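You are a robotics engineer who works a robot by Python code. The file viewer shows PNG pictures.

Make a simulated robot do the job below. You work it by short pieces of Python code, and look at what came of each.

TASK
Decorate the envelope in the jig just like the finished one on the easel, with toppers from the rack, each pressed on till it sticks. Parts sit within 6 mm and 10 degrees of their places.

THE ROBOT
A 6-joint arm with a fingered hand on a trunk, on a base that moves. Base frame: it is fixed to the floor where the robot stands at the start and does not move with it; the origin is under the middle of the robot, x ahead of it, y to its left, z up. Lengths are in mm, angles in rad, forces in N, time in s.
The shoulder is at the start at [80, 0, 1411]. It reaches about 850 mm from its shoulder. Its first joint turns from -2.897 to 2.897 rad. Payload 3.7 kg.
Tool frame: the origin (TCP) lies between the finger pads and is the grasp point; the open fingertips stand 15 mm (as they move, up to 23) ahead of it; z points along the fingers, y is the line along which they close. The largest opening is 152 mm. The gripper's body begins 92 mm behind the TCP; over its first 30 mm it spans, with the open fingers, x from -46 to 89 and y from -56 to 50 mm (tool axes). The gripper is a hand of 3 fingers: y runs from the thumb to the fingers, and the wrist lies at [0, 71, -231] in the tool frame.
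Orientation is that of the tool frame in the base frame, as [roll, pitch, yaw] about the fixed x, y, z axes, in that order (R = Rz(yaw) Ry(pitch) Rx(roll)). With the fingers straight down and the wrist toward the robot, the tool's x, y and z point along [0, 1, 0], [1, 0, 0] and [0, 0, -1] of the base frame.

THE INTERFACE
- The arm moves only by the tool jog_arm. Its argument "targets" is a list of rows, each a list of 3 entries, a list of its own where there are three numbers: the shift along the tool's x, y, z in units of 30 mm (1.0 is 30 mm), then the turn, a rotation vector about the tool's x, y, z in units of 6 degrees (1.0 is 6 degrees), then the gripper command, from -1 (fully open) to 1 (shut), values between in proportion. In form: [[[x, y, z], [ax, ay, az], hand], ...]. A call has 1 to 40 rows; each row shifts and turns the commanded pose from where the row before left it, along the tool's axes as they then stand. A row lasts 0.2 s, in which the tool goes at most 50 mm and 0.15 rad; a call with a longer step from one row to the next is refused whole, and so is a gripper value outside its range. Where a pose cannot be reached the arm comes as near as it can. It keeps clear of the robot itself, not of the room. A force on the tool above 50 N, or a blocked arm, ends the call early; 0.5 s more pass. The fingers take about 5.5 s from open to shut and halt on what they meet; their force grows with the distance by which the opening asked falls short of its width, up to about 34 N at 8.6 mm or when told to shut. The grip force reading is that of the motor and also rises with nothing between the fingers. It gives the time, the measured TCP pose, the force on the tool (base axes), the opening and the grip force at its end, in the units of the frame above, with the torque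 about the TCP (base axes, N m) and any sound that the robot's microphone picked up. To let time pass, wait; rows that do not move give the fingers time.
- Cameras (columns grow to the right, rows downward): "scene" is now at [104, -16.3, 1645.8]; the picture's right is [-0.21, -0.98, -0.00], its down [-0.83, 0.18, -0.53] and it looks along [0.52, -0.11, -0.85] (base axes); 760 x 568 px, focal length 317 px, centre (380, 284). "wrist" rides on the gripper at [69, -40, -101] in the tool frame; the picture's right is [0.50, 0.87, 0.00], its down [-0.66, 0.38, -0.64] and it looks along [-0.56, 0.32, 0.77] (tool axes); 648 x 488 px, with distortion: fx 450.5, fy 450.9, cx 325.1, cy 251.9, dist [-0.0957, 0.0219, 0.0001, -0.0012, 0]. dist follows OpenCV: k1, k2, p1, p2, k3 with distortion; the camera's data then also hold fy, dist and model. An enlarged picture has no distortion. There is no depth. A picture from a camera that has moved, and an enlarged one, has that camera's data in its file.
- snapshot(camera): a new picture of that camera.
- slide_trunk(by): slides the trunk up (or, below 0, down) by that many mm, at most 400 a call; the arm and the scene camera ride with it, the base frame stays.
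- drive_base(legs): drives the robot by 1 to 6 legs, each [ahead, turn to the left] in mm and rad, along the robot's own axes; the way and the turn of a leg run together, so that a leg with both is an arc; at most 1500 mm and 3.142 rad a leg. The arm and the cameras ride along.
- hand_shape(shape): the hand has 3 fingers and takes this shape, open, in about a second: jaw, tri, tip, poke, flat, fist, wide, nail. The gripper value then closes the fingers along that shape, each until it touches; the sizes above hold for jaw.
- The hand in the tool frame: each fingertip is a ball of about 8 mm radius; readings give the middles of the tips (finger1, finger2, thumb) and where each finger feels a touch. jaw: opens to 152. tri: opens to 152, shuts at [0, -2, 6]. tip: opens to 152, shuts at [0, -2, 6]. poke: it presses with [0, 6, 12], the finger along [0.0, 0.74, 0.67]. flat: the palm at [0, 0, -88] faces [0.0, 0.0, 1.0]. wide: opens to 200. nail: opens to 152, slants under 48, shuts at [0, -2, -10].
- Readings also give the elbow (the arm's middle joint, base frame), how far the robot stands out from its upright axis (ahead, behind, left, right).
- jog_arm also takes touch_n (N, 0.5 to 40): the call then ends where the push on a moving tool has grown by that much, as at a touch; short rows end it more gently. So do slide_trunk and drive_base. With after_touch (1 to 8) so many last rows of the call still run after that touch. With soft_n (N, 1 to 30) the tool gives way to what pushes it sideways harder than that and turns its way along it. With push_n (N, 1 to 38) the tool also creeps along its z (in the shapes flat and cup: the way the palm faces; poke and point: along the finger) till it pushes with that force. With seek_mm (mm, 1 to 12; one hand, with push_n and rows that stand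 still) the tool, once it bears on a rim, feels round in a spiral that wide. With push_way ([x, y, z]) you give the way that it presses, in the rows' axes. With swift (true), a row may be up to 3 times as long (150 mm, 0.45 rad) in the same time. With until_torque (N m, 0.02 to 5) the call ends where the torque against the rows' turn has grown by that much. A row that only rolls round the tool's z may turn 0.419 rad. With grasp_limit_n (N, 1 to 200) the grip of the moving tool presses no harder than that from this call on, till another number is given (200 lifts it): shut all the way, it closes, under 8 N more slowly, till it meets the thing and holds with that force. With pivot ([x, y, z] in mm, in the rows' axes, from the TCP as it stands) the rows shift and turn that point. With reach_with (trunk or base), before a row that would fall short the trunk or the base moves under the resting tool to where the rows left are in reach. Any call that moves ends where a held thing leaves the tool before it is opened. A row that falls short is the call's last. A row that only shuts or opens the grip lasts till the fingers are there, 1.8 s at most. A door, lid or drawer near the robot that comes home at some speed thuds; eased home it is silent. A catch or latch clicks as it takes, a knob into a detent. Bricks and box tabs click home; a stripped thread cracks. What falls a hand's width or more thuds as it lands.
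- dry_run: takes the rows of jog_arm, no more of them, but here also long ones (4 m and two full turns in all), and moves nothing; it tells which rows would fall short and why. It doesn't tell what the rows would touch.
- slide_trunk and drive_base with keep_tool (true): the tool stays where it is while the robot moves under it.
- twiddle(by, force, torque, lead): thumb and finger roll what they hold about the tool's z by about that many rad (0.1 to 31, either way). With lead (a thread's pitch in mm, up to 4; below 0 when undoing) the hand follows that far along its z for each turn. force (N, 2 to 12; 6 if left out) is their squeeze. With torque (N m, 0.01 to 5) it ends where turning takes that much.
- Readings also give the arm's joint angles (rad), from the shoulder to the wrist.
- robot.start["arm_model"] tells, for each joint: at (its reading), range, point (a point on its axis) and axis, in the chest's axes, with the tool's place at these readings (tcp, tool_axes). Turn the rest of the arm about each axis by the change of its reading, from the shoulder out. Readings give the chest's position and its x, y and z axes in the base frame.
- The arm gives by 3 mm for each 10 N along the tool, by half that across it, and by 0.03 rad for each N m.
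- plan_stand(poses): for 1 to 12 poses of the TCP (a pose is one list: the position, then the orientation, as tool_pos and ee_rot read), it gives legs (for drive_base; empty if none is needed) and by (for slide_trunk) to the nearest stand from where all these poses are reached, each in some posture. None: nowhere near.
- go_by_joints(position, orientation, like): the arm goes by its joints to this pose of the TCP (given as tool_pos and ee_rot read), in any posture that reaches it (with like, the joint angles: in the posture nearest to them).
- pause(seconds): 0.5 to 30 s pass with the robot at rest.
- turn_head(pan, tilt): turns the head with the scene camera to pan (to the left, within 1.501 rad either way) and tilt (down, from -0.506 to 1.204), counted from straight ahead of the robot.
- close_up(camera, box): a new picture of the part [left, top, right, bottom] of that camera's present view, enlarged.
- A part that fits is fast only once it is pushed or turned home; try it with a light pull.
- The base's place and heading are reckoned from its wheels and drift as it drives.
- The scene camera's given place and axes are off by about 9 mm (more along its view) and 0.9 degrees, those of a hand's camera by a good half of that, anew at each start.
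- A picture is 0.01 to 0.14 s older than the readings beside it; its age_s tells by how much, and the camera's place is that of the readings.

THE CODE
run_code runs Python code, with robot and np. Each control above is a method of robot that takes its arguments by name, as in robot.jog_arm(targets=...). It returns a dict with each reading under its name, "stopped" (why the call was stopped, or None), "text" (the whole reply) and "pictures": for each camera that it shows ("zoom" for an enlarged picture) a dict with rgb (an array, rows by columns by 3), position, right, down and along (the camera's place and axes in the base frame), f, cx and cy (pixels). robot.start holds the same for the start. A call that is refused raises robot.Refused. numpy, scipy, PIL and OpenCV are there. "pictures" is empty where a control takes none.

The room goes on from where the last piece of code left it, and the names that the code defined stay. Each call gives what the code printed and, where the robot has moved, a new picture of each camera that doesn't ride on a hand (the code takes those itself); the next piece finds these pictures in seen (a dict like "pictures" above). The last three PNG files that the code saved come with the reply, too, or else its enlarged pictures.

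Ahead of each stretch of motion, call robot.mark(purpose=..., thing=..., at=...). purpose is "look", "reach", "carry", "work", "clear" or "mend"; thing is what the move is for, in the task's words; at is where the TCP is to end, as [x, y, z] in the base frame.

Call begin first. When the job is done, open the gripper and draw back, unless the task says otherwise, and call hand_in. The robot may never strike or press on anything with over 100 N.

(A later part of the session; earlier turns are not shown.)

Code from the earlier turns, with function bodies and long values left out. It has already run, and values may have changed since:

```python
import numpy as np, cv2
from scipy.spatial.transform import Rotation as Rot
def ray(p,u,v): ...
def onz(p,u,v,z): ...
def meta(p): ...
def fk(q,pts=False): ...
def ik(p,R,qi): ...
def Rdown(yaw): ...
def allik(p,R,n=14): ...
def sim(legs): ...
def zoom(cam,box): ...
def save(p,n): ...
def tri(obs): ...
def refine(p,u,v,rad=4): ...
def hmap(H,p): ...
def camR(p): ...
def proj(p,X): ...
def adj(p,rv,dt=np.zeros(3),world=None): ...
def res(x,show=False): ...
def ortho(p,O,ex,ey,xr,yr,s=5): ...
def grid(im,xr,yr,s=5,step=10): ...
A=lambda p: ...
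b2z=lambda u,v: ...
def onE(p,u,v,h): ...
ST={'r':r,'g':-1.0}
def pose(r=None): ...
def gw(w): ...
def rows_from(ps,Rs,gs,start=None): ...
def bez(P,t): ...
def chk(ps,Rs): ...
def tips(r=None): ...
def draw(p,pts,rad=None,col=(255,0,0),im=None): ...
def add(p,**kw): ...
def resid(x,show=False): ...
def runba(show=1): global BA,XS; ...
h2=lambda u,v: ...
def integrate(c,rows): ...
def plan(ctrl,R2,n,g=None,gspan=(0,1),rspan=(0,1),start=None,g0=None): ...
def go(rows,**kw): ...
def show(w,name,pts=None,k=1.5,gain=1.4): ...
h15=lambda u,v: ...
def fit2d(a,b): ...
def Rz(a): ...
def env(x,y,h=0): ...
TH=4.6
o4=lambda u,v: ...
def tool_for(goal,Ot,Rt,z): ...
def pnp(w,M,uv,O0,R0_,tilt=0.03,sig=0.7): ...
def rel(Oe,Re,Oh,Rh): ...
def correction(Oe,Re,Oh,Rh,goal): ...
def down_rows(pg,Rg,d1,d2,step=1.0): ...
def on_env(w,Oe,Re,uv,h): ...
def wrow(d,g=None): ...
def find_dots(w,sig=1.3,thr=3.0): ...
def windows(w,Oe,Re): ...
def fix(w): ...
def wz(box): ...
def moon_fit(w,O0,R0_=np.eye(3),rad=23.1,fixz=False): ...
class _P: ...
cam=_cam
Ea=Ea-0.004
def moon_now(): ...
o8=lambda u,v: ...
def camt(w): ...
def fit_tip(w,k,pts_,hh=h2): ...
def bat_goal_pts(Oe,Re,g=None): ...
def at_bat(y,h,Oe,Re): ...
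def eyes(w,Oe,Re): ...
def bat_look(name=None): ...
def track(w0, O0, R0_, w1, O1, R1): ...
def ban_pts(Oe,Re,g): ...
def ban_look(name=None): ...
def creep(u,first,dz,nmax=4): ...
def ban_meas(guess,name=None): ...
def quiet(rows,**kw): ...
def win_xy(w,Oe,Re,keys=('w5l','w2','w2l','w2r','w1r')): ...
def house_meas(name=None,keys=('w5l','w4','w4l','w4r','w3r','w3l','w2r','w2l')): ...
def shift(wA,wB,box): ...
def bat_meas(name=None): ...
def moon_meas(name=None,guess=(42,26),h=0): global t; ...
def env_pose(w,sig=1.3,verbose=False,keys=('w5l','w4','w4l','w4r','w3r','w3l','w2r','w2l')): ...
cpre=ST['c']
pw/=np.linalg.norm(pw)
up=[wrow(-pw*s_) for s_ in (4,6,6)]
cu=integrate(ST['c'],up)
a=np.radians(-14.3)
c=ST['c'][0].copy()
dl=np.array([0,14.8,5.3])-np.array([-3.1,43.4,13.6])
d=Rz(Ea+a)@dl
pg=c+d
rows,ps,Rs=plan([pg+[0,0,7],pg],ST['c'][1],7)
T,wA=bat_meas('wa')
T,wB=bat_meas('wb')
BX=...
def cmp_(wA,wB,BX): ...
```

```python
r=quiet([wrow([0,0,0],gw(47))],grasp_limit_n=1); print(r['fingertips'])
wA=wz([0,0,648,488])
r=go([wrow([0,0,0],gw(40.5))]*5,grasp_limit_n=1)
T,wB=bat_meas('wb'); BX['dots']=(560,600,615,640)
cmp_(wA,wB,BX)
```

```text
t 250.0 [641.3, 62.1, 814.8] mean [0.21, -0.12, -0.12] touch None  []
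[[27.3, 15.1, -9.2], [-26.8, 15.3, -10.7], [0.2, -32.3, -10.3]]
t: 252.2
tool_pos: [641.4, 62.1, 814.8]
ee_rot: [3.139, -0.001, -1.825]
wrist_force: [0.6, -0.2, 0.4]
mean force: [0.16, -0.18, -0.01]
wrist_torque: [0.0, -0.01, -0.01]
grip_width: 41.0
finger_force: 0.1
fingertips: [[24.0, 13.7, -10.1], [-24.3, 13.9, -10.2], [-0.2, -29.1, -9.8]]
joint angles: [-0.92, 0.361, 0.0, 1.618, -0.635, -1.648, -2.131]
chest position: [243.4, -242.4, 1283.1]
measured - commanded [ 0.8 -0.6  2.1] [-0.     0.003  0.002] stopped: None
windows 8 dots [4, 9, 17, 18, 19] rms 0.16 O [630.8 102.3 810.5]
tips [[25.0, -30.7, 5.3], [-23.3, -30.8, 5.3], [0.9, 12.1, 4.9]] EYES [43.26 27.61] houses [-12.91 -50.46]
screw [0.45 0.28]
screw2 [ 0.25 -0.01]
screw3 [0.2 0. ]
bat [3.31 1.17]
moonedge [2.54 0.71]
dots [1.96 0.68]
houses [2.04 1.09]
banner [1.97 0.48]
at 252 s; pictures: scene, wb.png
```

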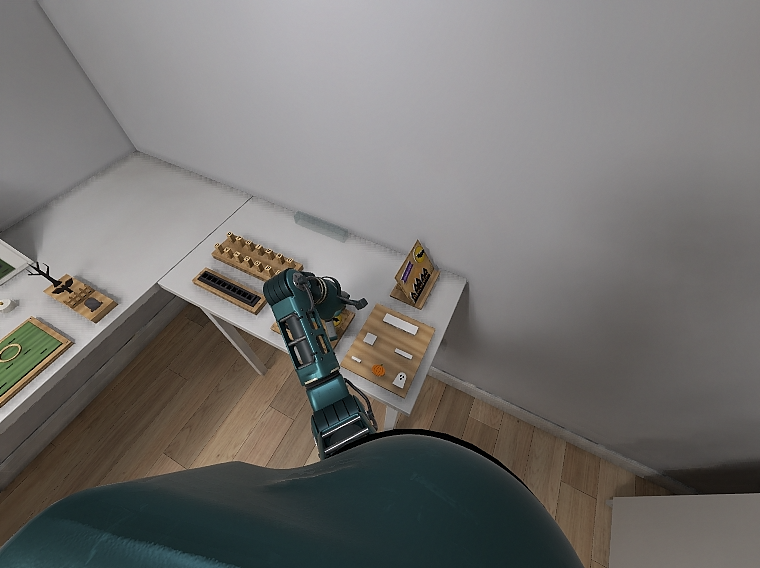

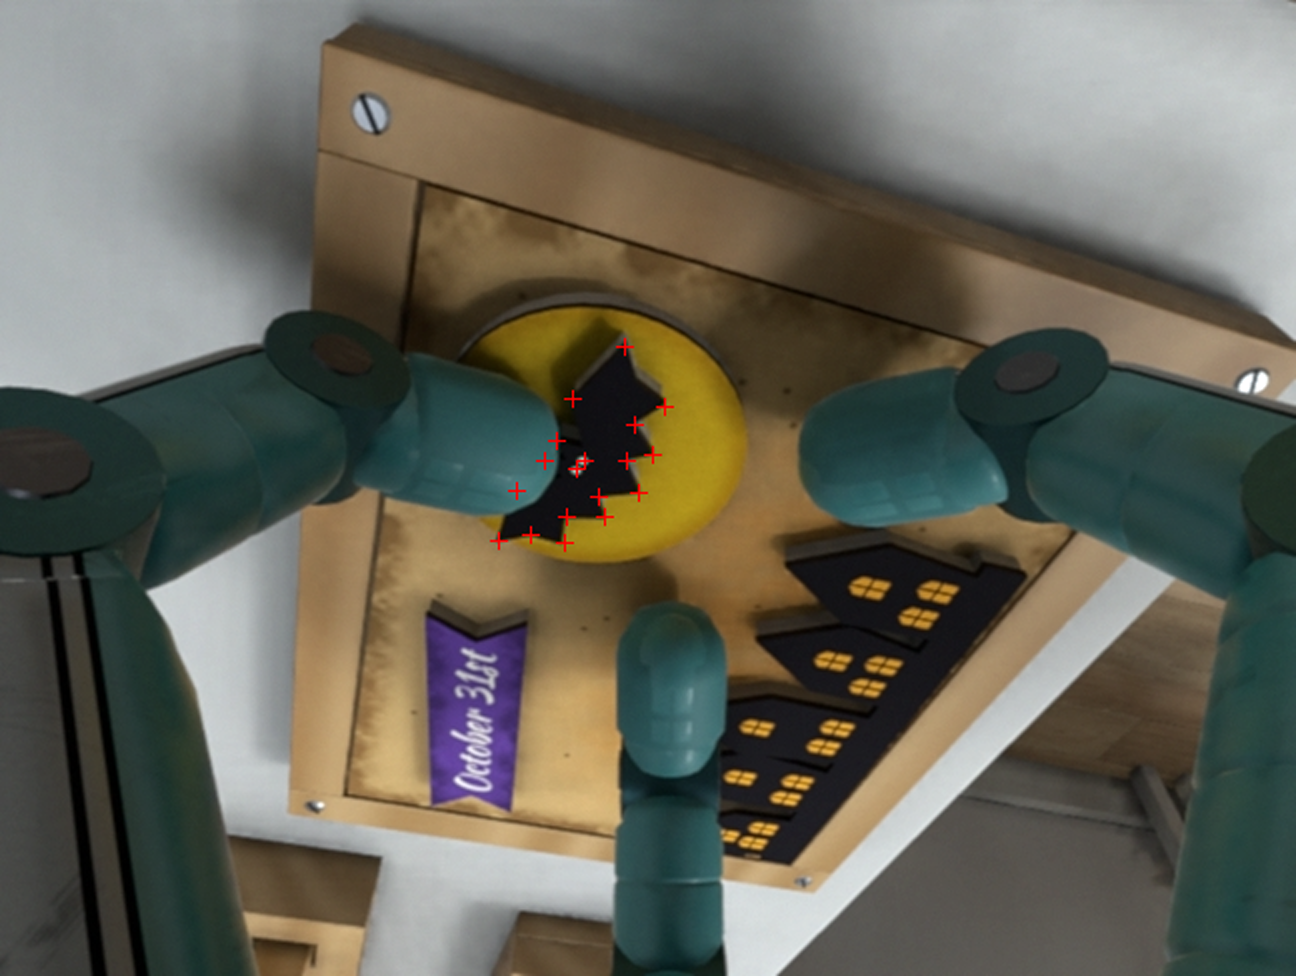

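```python
c=ST['c'][0].copy(); pg=np.array([590.,35.,960.]); g0=gw(47.5)
pre=[wrow([0,0,0],g0)]
rows,ps,Rs=plan([c+[0,0,70],c+[-10,-5,120],pg],ST['c'][1],18,g=-1,gspan=(0.25,1),g0=g0)
print(robot.dry_run(targets=pre+rows)['text'])
robot.mark(purpose='clear',thing='decorated envelope',at=pg.tolist())
r=go(pre+rows)
w=wz([0,0,648,488]); show(w,'wa',None,k=2,gain=1.3)
```

```text
would fall short: row 14, 15, 16, 17, 18 (row 14: joint 5 at its end (1 is at the shoulder); short by 7.0 mm and 0.0 rad; the last pose is in reach with the trunk moved by 50.0 mm; with reach_with the robot looks for a place from which the rows are in reach)
fingertips at the last pose, as now bent (base frame): [[571.0, 15.0, 973.0], [583.0, 61.0, 973.0], [619.0, 27.0, 973.0]]
t: 255.7
tool_pos: [615.6, 48.5, 936.7]
ee_rot: [3.139, -0.001, -1.825]
wrist_force: [-0.1, 0.6, 0.2]
wrist_torque: [0.0, 0.01, 0.0]
grip_width: 108.2
finger_force: 0.1
fingertips: [[55.0, 31.9, 6.9], [-55.3, 31.9, 6.1], [0.1, -64.1, 5.4]]
joint angles: [-0.951, 0.464, 0.0, 1.965, -0.724, -2.014, -2.402]
out of reach, approached as far as the arm can: row 14 (row 14: joint 5 at its end (1 is at the shoulder); short by 6.0 mm and 0.0 rad)
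chest position: [243.4, -242.4, 1283.1]
measured - commanded [ 25.6  13.5 -23.3] [-0.     0.003  0.002] stopped: None
at 256 s; pictures: scene, wa.png
```

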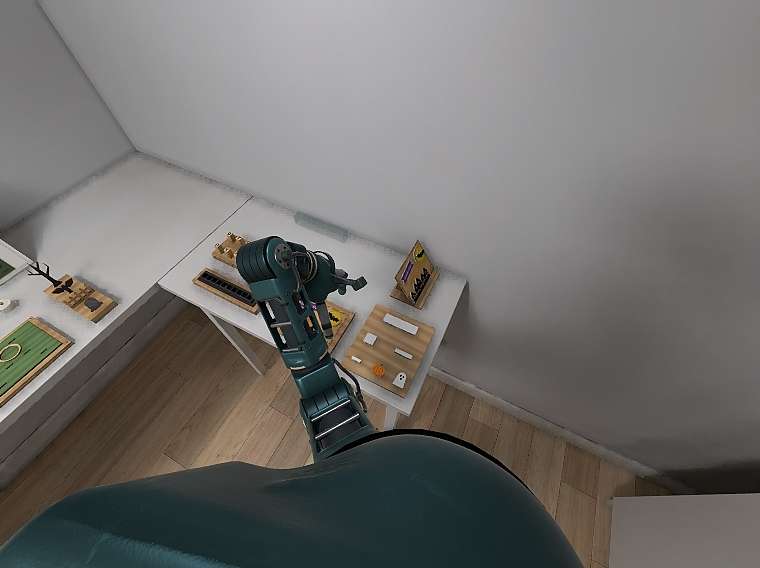

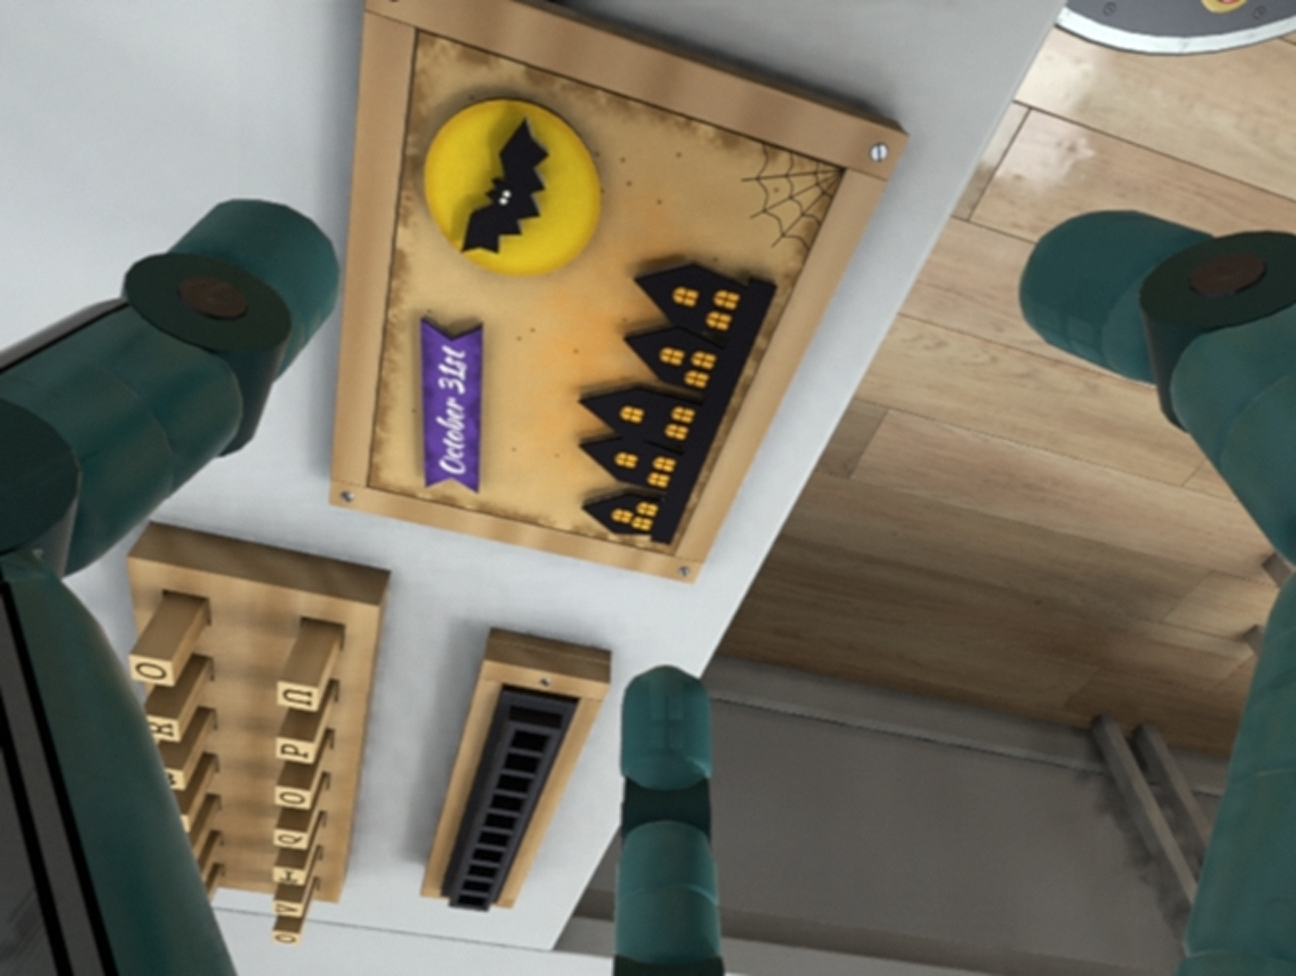

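```python
ST['c']=pose()
z_=wz([120,0,520,301]); Oe,Re=env_pose(z_,verbose=True)
M=(moon_fit(z_,Oe+Re@np.r_[43.4,26,TH],Re,fixz=True)-Oe)@Re; print('moon',M.round(1),'eyes',eyes(z_,Oe,Re).round(1))
im=np.clip(ortho(cam(z_),Oe+Re[:,2]*TH,Re[:,0],Re[:,1],(-90,90),(-70,70),s=6)*1.3,0,255).astype(np.uint8)
for x,y in ((-12.8,-50.4),(-29.6,32.0),(43.4,25.5)): cv2.drawMarker(im,(int((x+90)*6),int((70-y)*6)),(255,0,0),cv2.MARKER_CROSS,18,2)
save(im,'o1')
show(z_,'wb',bat_goal_pts(Oe,Re),k=2,gain=1.3)
s=robot.close_up(camera='scene',box=[352,228,478,322])['pictures']['zoom']; save(np.clip(s['rgb']*1.4,0,255).astype(np.uint8),'model')
```

```text
windows 8 dots [4, 7, 9, 11, 12, 16, 17, 18, 19, 20, 21] rms 0.16 O [630.5 102.2 812. ]
moon inliers 0.57
moon [43.5 26.3  4.6] eyes [43.6 27.9]
at 256 s; pictures: o1.png, wb.png, model.png
```

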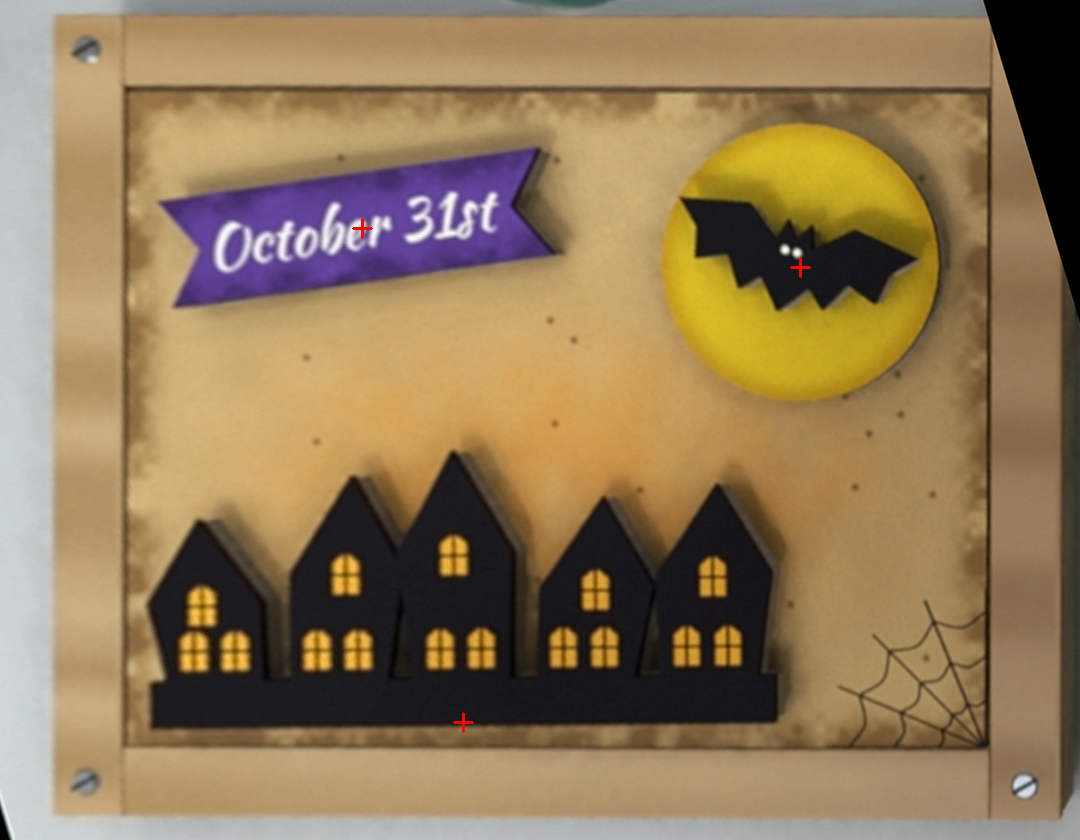

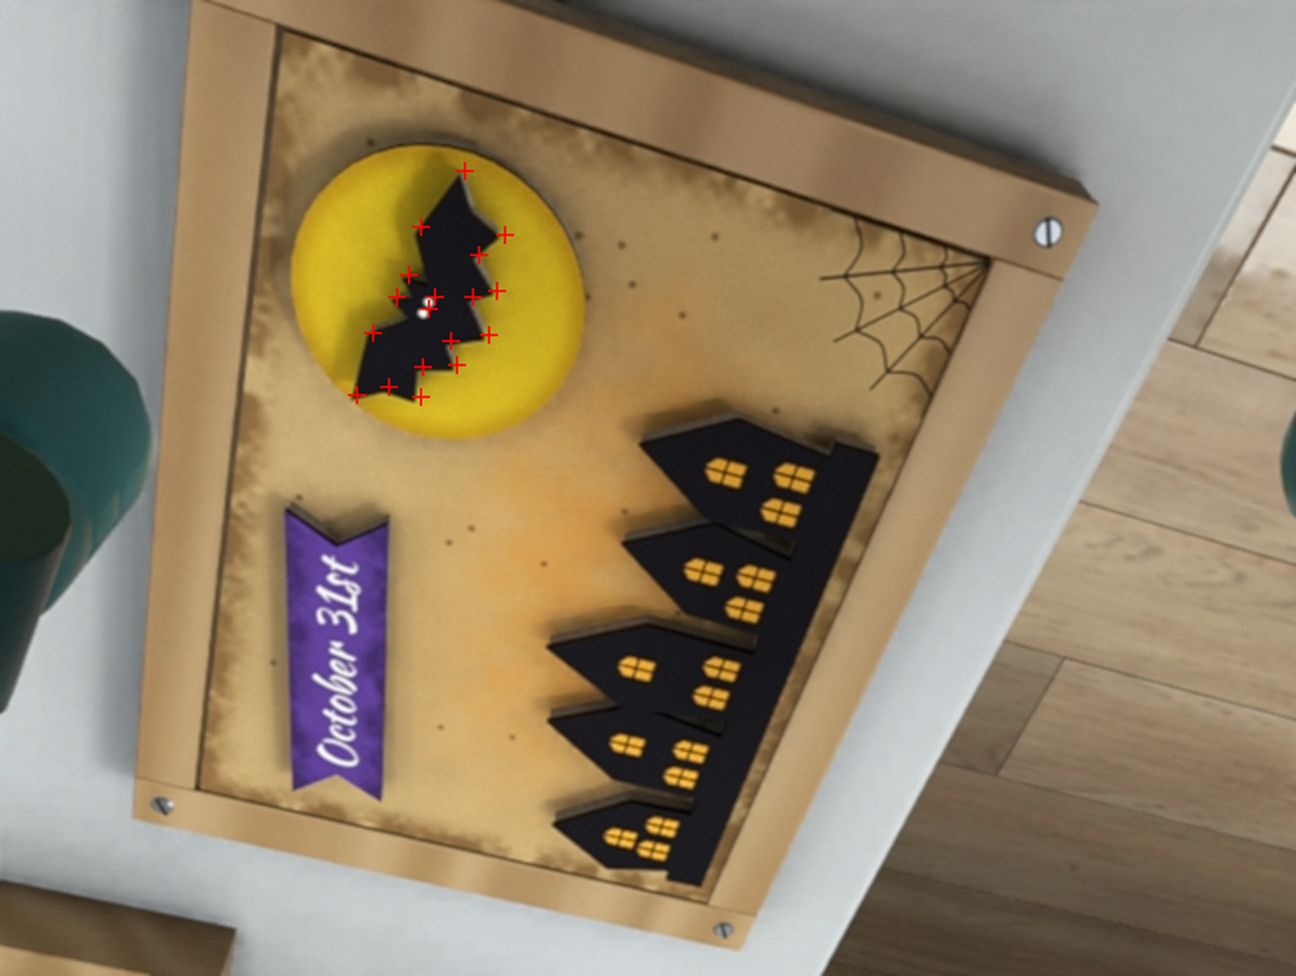

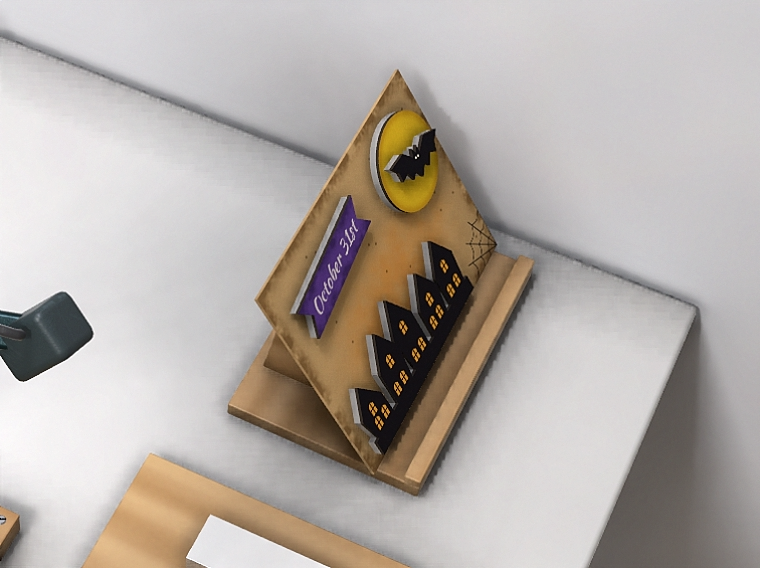

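```python
pg=np.array([605.,40.,970.]); R2=Rot.from_rotvec([0,np.radians(-13),0]).as_matrix()@ST['c'][1]
rows,ps,Rs=plan([pg],R2,6,g=-1,g0=gw(108))
d=robot.dry_run(targets=rows)['text']; print(d)
if 'would fall short: row' not in d:
    robot.mark(purpose='clear',thing='decorated envelope',at=pg.tolist())
    r=go(rows); w=wz([0,0,648,488]); show(w,'wa',None,k=1.5,gain=1.3)
```

```text
every row is in reach
fingertips at the last pose, as now bent (base frame): [[563.0, -5.0, 954.0], [590.0, 101.0, 960.0], [667.0, 24.0, 978.0]]
t: 257.4
tool_pos: [605.6, 41.3, 970.4]
ee_rot: [-2.918, 0.052, -1.823]
wrist_force: [-1.0, 0.2, 0.9]
wrist_torque: [0.03, -0.01, -0.01]
grip_width: 150.7
finger_force: 0.1
fingertips: [[72.7, 41.5, 6.0], [-73.2, 42.0, 6.6], [0.0, -83.6, 5.4]]
joint angles: [-1.084, 0.407, 0.0, 2.143, -0.972, -1.957, -2.457]
chest position: [243.3, -242.3, 1283.1]
measured - commanded [0.6 1.3 0.4] [-0.005 -0.005 -0.004] stopped: None
at 257 s; pictures: scene, wa.png
```

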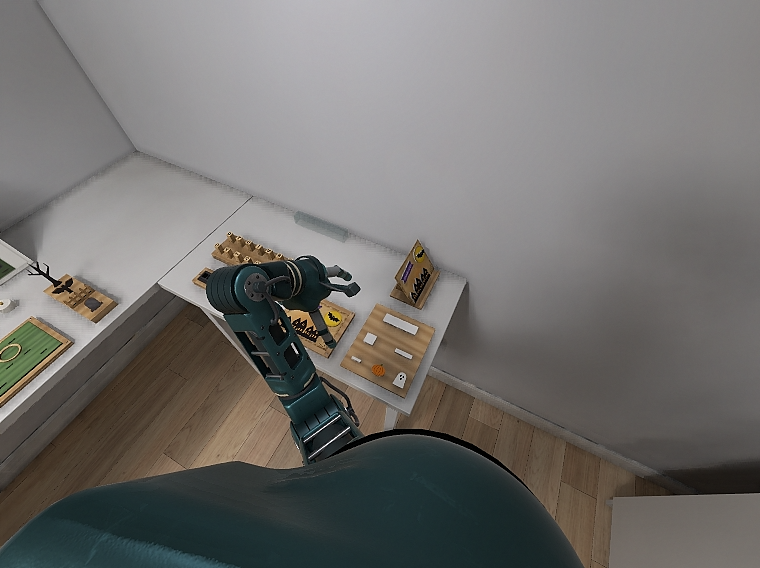

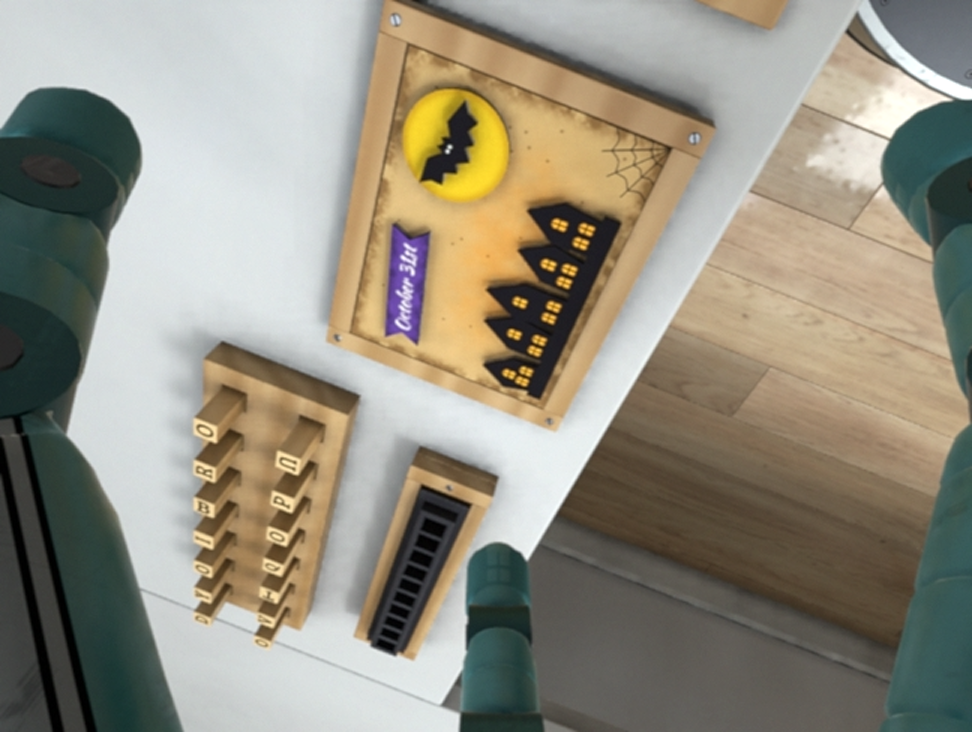

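Request:
hand_in()

```text
Handed in.
```

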